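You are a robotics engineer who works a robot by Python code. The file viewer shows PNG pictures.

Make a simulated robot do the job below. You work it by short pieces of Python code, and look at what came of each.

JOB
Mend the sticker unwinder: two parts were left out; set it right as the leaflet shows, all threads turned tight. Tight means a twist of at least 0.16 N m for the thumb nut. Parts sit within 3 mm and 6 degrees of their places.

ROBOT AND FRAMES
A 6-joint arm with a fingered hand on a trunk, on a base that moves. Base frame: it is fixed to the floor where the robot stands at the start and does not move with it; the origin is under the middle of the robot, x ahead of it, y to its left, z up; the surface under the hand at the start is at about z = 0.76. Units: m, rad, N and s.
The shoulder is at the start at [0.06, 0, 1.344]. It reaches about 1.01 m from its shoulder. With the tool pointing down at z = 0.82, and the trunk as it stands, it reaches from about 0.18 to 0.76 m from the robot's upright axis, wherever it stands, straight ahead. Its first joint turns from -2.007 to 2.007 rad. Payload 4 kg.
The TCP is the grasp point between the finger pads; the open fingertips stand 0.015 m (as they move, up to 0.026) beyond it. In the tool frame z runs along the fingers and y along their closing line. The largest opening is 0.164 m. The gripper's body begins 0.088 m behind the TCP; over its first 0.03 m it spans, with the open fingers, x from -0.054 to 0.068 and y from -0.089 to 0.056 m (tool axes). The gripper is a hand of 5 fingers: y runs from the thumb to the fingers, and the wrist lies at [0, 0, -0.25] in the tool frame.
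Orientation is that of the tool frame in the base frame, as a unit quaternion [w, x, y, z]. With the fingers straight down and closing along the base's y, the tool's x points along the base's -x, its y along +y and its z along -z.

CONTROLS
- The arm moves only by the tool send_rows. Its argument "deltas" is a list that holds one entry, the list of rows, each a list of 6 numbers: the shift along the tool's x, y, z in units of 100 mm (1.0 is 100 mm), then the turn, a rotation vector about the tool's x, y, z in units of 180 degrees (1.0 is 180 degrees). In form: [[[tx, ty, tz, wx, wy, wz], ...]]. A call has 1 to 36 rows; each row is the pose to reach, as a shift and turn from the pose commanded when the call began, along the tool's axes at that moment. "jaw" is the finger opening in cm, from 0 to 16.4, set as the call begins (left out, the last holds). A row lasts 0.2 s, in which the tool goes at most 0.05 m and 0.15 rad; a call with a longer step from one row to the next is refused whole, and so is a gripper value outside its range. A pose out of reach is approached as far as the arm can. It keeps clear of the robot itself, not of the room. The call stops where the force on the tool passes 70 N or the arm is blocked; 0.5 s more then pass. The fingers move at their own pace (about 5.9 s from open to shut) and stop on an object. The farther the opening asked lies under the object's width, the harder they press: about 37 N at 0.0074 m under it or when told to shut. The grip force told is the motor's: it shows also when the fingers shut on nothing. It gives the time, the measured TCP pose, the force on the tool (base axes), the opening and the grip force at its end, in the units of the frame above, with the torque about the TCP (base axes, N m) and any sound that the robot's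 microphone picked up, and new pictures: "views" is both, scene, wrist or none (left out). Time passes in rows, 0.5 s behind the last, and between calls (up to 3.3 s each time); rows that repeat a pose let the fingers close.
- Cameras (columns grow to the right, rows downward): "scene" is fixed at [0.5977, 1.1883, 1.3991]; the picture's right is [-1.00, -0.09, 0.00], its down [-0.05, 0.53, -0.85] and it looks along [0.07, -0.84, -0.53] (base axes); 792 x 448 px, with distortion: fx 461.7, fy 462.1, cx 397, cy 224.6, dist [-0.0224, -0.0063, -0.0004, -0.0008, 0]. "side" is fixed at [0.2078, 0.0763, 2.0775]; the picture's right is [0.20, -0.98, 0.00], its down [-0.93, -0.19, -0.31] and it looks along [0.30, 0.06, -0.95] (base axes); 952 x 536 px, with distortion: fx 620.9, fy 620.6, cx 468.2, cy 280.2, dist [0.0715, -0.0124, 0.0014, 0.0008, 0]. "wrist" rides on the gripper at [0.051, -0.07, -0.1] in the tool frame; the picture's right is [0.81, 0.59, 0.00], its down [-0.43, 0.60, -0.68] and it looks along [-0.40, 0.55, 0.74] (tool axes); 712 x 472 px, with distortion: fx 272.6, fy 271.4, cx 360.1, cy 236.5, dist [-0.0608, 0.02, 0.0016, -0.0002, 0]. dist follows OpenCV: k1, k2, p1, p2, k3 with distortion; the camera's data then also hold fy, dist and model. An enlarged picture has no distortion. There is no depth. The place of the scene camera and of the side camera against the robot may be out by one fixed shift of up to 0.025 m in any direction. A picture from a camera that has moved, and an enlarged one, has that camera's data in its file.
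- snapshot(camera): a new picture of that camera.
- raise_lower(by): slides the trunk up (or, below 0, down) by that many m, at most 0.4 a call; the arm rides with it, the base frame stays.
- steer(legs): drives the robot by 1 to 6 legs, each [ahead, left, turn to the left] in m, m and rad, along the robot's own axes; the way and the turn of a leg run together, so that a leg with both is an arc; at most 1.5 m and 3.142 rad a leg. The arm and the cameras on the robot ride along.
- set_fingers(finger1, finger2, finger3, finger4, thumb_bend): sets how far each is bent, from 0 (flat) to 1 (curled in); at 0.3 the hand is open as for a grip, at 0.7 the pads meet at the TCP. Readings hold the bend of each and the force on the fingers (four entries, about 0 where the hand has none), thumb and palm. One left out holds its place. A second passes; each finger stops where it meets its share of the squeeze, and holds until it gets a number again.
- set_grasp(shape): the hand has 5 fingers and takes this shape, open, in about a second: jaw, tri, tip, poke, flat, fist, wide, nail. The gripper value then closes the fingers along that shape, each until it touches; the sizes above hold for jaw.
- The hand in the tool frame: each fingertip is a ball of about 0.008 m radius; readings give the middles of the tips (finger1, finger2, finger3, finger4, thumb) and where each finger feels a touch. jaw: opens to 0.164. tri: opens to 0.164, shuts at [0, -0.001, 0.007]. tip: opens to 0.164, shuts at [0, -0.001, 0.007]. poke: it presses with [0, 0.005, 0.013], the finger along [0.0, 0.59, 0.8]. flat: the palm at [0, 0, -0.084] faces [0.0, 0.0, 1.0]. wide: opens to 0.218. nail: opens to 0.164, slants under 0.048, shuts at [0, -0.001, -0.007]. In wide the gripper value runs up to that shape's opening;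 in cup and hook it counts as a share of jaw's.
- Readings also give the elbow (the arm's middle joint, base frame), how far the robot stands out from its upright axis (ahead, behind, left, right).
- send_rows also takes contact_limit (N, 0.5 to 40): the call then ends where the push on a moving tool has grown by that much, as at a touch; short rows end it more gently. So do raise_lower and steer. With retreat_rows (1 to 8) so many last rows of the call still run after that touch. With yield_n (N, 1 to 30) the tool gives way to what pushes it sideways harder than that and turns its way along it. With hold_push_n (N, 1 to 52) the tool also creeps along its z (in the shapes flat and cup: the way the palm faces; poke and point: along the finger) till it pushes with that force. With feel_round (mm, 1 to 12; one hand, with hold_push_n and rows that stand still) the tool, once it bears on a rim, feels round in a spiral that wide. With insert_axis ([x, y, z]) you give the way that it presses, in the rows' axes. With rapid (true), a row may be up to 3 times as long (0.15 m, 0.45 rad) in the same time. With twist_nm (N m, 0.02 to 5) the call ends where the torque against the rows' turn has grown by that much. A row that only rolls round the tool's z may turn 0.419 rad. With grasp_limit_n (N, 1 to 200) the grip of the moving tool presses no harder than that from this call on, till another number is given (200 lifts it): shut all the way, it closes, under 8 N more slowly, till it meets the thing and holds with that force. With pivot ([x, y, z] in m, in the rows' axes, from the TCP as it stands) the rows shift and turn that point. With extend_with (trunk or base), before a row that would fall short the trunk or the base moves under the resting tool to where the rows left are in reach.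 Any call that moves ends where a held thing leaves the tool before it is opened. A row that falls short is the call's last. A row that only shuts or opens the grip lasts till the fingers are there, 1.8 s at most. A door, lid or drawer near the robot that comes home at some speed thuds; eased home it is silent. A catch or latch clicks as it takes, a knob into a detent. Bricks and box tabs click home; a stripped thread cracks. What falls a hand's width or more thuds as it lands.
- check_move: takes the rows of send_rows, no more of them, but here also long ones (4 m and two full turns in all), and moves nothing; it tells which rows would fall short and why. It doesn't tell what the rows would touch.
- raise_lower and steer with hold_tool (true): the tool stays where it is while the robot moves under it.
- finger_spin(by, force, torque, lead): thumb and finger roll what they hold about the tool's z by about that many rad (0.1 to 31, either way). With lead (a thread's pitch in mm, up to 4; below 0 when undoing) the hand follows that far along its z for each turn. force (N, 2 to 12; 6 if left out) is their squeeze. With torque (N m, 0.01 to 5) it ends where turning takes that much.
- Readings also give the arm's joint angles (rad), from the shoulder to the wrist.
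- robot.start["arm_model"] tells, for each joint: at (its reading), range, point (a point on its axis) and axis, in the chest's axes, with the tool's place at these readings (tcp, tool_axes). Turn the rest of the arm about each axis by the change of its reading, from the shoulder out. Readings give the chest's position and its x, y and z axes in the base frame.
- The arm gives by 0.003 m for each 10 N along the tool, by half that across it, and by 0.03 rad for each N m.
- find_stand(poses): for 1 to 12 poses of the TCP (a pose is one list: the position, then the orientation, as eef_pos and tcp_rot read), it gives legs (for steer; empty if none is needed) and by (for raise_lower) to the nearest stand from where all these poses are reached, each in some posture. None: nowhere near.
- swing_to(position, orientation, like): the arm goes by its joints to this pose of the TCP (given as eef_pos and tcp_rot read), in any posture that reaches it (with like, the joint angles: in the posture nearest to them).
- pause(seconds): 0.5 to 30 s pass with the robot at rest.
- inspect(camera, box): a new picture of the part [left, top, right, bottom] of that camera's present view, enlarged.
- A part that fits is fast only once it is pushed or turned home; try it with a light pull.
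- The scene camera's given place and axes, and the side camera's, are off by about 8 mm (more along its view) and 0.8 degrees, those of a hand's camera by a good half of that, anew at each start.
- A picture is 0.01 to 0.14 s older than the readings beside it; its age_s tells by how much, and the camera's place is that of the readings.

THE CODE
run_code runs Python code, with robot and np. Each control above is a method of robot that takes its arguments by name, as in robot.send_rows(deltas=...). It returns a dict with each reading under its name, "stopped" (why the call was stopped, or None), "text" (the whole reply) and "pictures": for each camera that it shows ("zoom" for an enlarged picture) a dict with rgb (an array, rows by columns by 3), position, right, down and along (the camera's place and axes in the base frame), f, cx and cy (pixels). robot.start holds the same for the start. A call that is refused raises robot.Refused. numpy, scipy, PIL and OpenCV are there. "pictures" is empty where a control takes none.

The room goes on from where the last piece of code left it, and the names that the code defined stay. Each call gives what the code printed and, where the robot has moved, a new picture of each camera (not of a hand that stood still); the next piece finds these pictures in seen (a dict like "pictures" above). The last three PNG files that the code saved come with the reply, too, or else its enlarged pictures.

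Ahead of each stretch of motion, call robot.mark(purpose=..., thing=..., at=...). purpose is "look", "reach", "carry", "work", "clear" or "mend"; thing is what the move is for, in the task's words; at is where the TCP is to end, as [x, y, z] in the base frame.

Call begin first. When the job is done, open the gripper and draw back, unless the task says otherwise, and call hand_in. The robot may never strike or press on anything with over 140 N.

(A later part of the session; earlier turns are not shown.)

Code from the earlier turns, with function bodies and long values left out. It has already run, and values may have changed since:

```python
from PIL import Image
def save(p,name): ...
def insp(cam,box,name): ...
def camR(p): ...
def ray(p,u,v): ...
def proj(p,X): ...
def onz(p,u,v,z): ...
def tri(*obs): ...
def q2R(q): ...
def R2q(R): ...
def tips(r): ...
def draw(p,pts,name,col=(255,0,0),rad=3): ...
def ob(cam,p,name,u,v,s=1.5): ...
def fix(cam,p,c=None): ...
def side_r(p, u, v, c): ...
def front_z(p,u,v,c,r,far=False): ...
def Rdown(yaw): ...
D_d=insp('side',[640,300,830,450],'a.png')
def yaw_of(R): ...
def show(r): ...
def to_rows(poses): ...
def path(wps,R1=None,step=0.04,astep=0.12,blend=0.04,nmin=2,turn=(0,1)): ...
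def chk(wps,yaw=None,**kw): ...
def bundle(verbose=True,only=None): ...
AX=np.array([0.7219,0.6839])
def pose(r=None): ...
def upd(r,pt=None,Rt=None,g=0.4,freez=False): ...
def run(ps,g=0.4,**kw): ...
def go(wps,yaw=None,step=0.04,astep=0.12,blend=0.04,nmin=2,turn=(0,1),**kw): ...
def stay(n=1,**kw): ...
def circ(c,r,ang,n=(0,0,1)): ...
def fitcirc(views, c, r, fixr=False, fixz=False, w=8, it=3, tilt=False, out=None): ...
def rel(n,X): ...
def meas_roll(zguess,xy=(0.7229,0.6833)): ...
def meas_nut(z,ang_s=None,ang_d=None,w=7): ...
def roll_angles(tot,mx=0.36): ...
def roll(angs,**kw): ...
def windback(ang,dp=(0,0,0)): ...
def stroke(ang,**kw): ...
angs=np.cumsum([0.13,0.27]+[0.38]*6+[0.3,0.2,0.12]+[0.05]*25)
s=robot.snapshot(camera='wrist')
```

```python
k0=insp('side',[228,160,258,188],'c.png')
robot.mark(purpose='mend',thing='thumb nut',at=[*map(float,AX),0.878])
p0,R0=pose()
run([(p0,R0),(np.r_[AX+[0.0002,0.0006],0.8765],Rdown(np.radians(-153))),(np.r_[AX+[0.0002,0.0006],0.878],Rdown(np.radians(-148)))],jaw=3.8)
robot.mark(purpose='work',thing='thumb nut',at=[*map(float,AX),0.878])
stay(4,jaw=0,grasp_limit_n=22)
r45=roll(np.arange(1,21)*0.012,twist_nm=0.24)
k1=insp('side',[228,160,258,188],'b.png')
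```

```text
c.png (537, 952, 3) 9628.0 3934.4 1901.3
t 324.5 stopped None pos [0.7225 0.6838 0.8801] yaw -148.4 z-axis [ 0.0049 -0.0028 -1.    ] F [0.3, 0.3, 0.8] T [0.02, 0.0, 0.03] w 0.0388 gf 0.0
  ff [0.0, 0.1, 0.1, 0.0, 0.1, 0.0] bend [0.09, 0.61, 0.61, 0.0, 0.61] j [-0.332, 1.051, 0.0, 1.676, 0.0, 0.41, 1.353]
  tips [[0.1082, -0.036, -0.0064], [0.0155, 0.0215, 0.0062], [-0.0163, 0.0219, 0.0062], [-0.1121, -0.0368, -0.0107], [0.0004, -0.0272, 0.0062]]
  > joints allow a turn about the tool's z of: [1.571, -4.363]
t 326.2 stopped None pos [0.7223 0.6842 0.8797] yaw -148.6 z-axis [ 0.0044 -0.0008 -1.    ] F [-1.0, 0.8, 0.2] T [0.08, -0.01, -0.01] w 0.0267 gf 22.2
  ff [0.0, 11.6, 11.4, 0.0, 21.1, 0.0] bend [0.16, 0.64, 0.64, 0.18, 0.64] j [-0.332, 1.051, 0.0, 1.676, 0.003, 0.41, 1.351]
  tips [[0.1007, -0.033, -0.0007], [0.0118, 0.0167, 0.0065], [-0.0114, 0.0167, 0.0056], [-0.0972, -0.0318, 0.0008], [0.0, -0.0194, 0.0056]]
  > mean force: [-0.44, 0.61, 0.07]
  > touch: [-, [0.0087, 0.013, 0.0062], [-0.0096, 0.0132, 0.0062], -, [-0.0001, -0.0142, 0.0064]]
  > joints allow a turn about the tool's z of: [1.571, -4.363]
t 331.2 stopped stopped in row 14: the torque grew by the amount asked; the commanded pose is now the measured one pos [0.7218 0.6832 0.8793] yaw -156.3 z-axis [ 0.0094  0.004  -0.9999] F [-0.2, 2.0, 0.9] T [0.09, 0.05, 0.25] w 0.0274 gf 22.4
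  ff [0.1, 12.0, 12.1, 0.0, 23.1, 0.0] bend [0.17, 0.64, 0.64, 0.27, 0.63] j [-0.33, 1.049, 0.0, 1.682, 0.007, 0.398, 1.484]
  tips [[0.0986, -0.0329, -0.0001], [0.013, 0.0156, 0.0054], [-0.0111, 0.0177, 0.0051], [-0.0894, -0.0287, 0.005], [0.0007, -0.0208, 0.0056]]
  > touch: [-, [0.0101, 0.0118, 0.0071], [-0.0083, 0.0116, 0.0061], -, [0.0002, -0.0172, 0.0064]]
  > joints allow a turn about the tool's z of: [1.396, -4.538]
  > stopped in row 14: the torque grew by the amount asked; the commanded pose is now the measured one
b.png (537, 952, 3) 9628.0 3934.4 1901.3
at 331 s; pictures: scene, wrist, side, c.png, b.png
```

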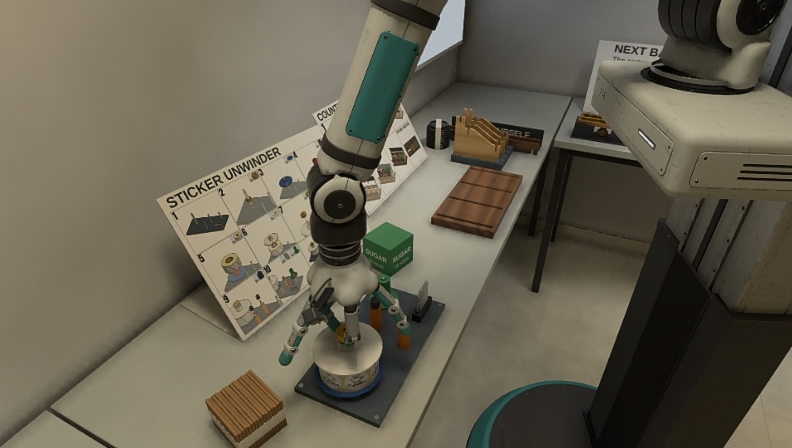

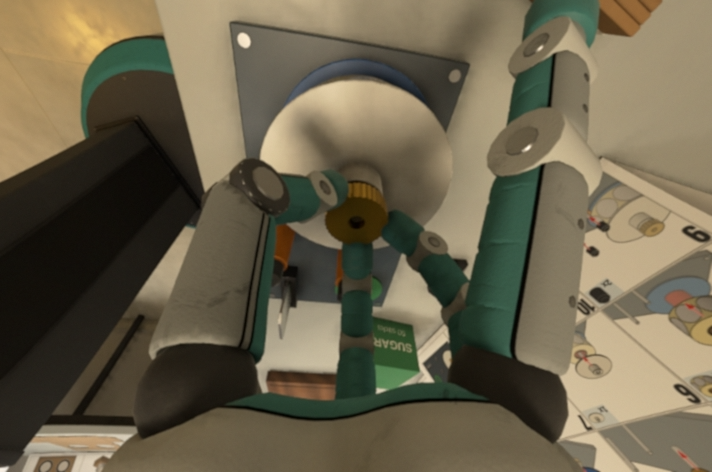

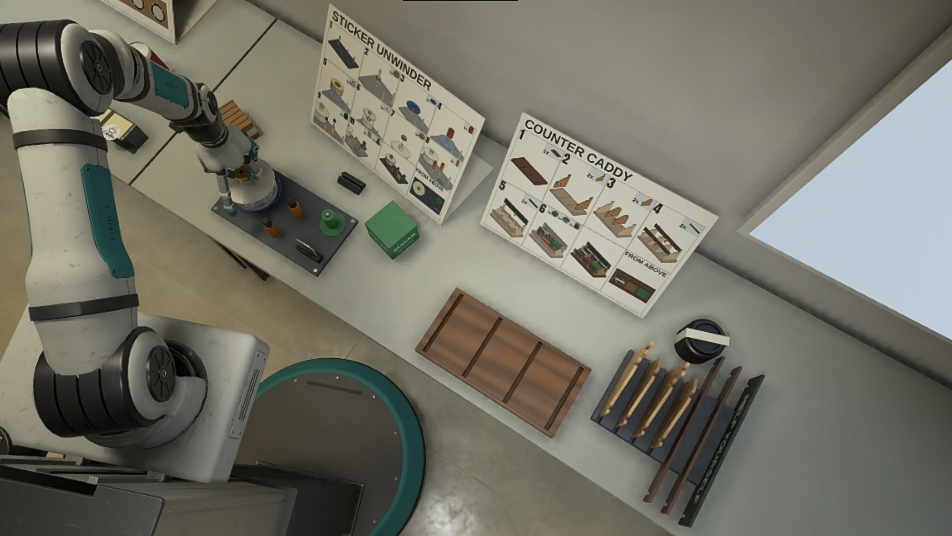

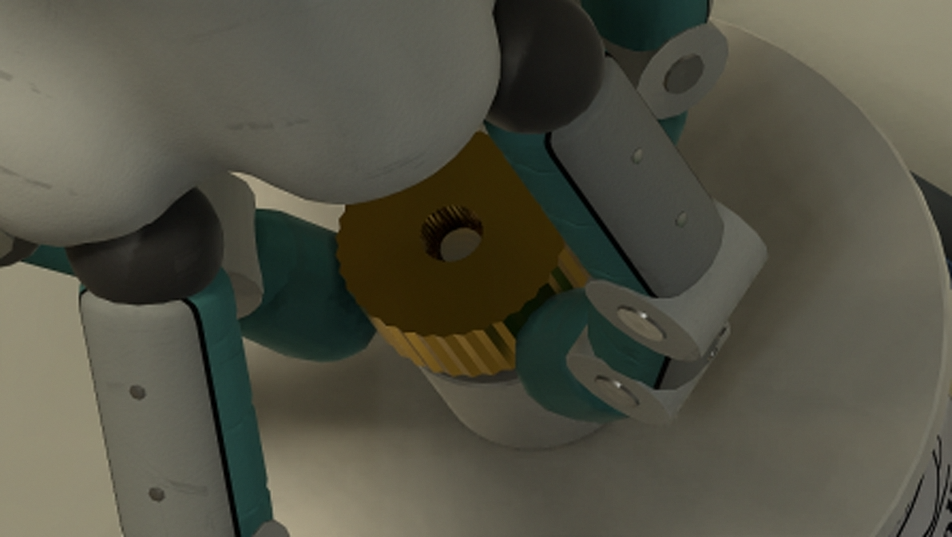

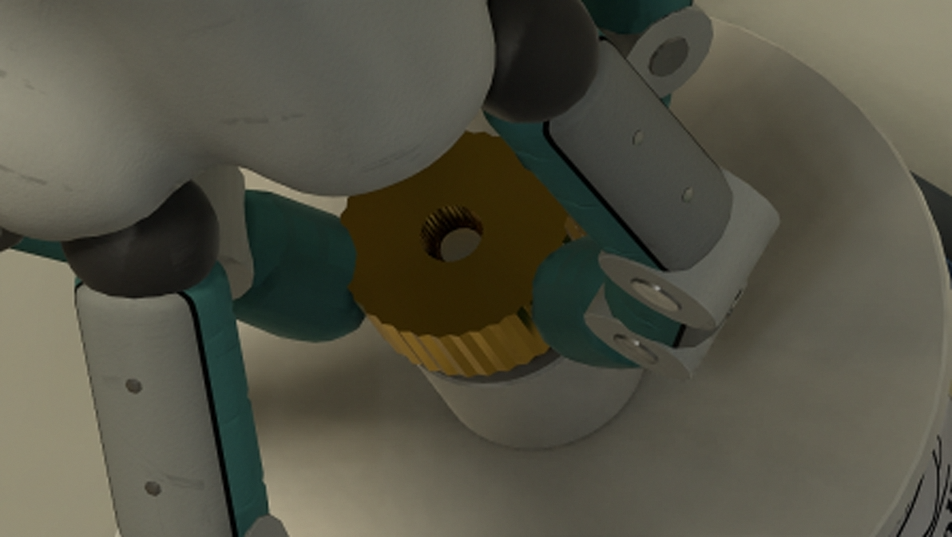

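```python
robot.mark(purpose='clear',thing='thumb nut',at=[0.66,0.70,1.04])
stay(2,jaw=5.0)
p0=pose()[0]
go([[p0[0],p0[1],0.97],[0.66,0.70,1.04]],None,step=0.035,jaw=10)
fa=insp('scene',[285,260,455,430],'a.png')
fb=insp('side',[200,145,370,285],'b.png')
fc=insp('scene',[305,315,395,400],'c.png')
A_,B_=fix('scene',fc),fix('side',fb)
print('nut'); fitcirc([(A_,range(0,360,4)),(B_,range(0,360,4))],[0.722,0.6842,0.8773],0.016,w=3,fixr=True)
print('white'); fitcirc([(A_,range(0,360,4)),(B_,range(0,360,4))],[0.722,0.6842,0.840],0.058,w=3,tilt=True)
print('roll bottom'); fitcirc([(A_,range(55,150,3)),(B_,range(190,270,3))],[0.7211,0.6842,0.788],0.05,w=4,fixr=True)
```

```text
t 333.1 stopped None pos [0.7217 0.6828 0.8792] yaw -156.8 z-axis [ 0.0098  0.002  -1.    ] F [0.8, -0.3, 0.1] T [0.0, 0.0, -0.01] w 0.0499 gf 0.1
  ff [0.0, 0.0, 0.0, 0.1, 0.1, 0.0] bend [0.0, 0.58, 0.58, 0.0, 0.58] j [-0.332, 1.049, 0.0, 1.682, 0.002, 0.398, 1.497]
  tips [[0.1107, -0.0358, -0.0096], [0.0191, 0.0261, 0.0052], [-0.0195, 0.0274, 0.0071], [-0.112, -0.0371, -0.0107], [0.0006, -0.0329, 0.0061]]
  > mean force: [0.16, 0.49, 0.37]
  > joints allow a turn about the tool's z of: [1.396, -4.538]
t 335.0 stopped None pos [0.6607 0.6992 1.0426] yaw -156.8 z-axis [ 0.0118  0.0024 -0.9999] F [-0.6, -0.1, 0.1] T [0.0, 0.01, 0.0] w 0.0995 gf 0.0
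  ff [0.0, 0.0, 0.1, 0.0, 0.1, 0.0] bend [0.0, 0.46, 0.46, 0.0, 0.46] j [-0.407, 0.578, 0.0, 2.014, -0.002, 0.538, 1.576]
  tips [[0.1129, -0.0358, -0.0115], [0.0335, 0.0464, 0.0068], [-0.034, 0.0458, 0.0075], [-0.112, -0.0371, -0.0107], [-0.0001, -0.0577, 0.007]]
  > joints allow a turn about the tool's z of: [1.396, -4.538]
a.png (447, 792, 3) 1206.2 466.6 -92.5
b.png (537, 952, 3) 2388.5 1173.9 518.2
c.png (447, 792, 3) 2411.1 642.0 -472.4
nut
circle [0.722  0.6842 0.8774 0.016  0.     0.    ] med res 0.24
white
circle [ 0.722   0.6838  0.8397  0.058  -0.0011  0.0003] med res 0.21
roll bottom
circle [0.7212 0.684  0.788  0.05   0.     0.    ] med res 0.01
at 335 s; pictures: scene, wrist, side, a.png, b.png, c.png
```

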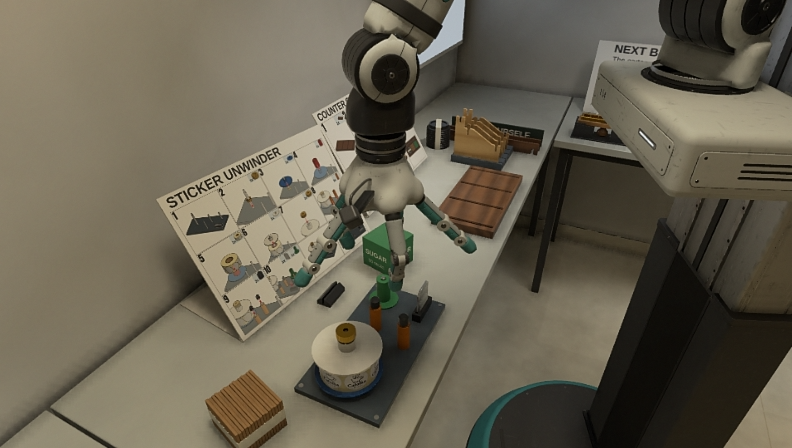

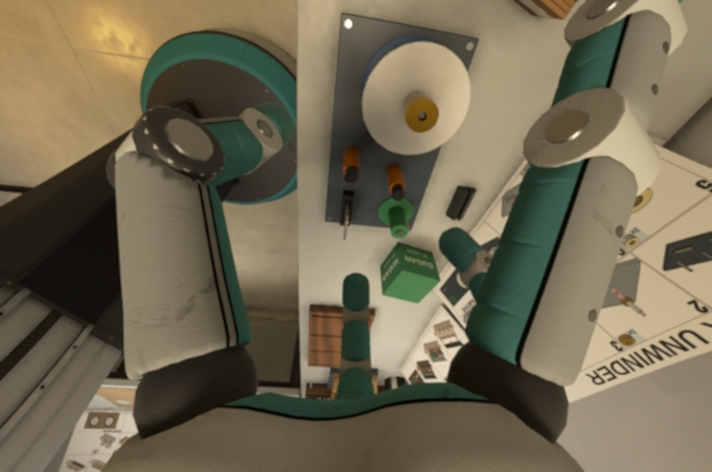

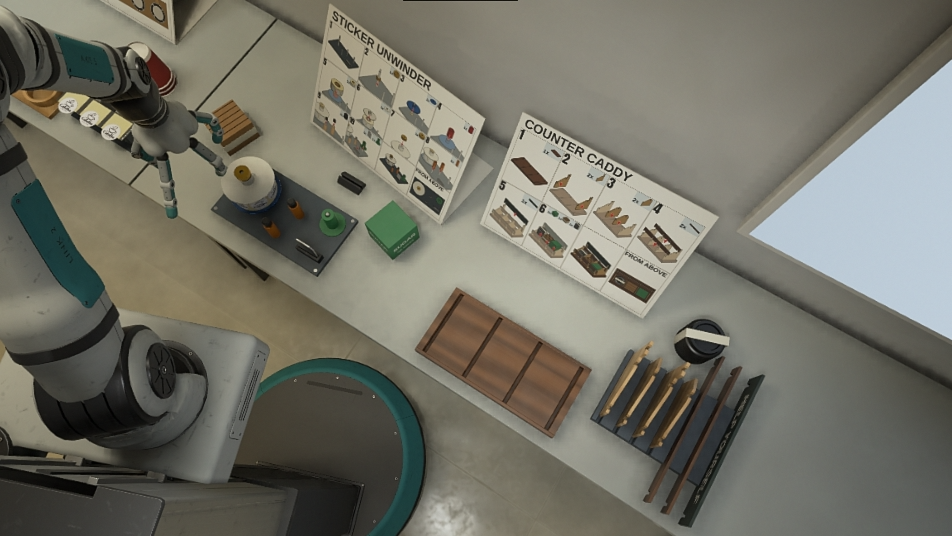

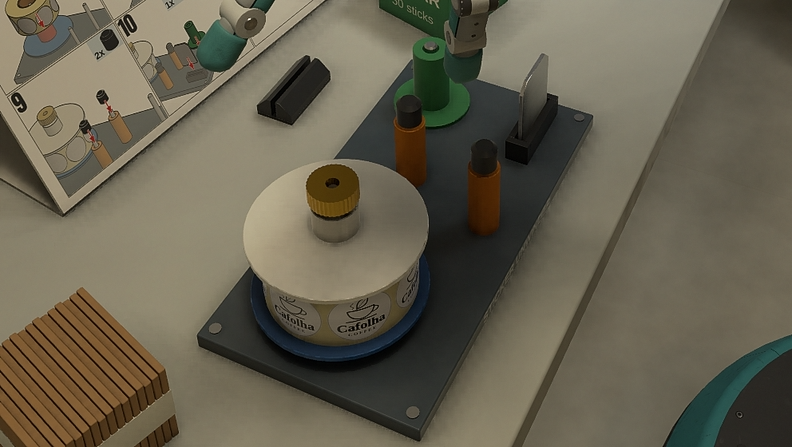

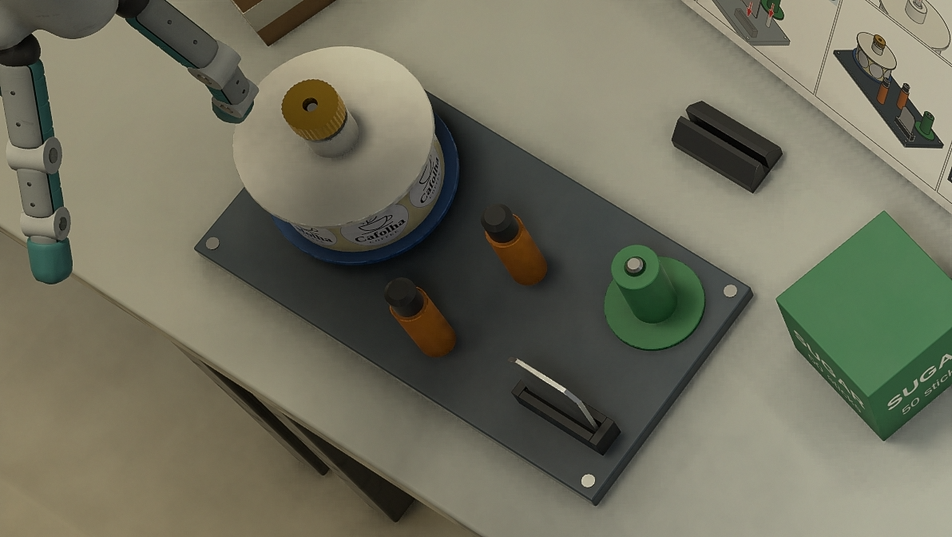

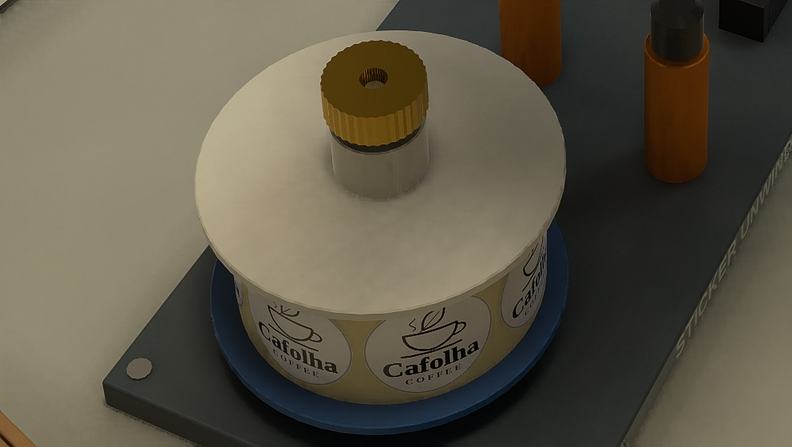

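```python
g1=insp('scene',[360,285,440,355],'a.png')
g2=insp('side',[372,148,418,190],'b.png')
g3=insp('side',[640,300,830,450],'c.png')
Image.fromarray(((g3['rgb'].astype(float)+D_d['rgb'])/2).astype(np.uint8)).save('c.png')
```

```text
a.png (447, 792, 3) 2939.7 376.6 -384.7
b.png (537, 952, 3) 7960.1 1412.5 1691.4
c.png (537, 952, 3) 2241.5 -468.7 -69.1
at 335 s; pictures: a.png, b.png, c.png
```

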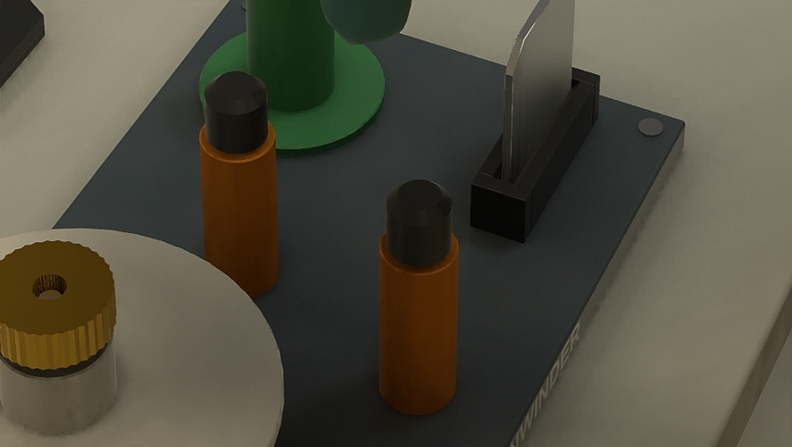

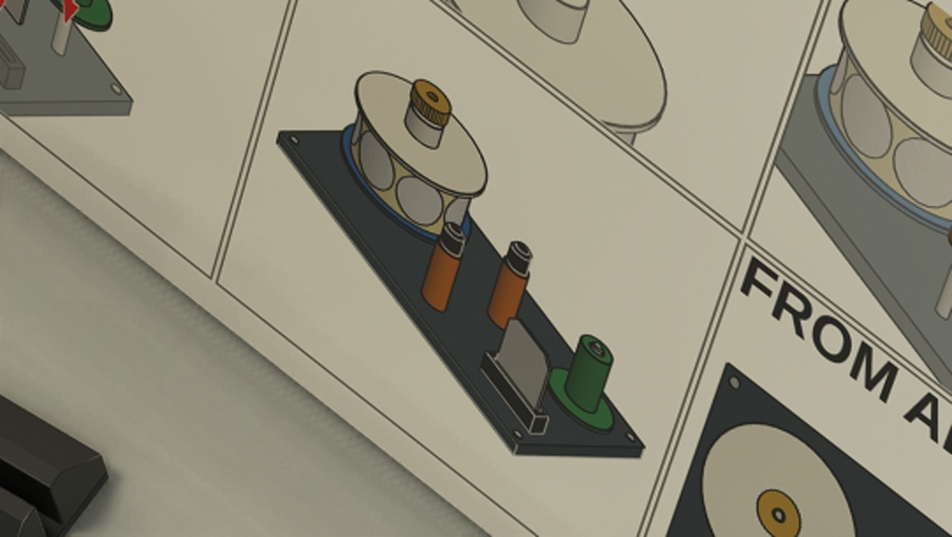

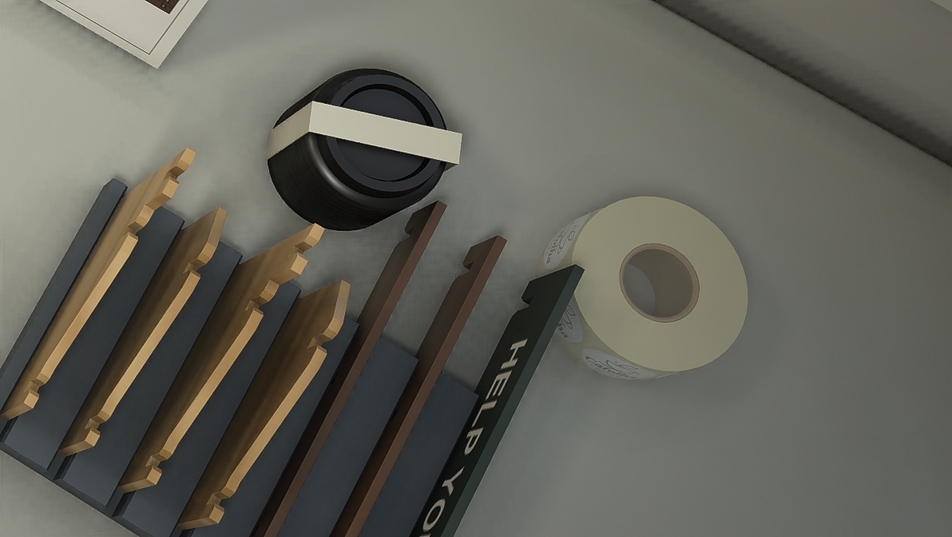

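Request:
hand_in()

```text
Handed in.
```

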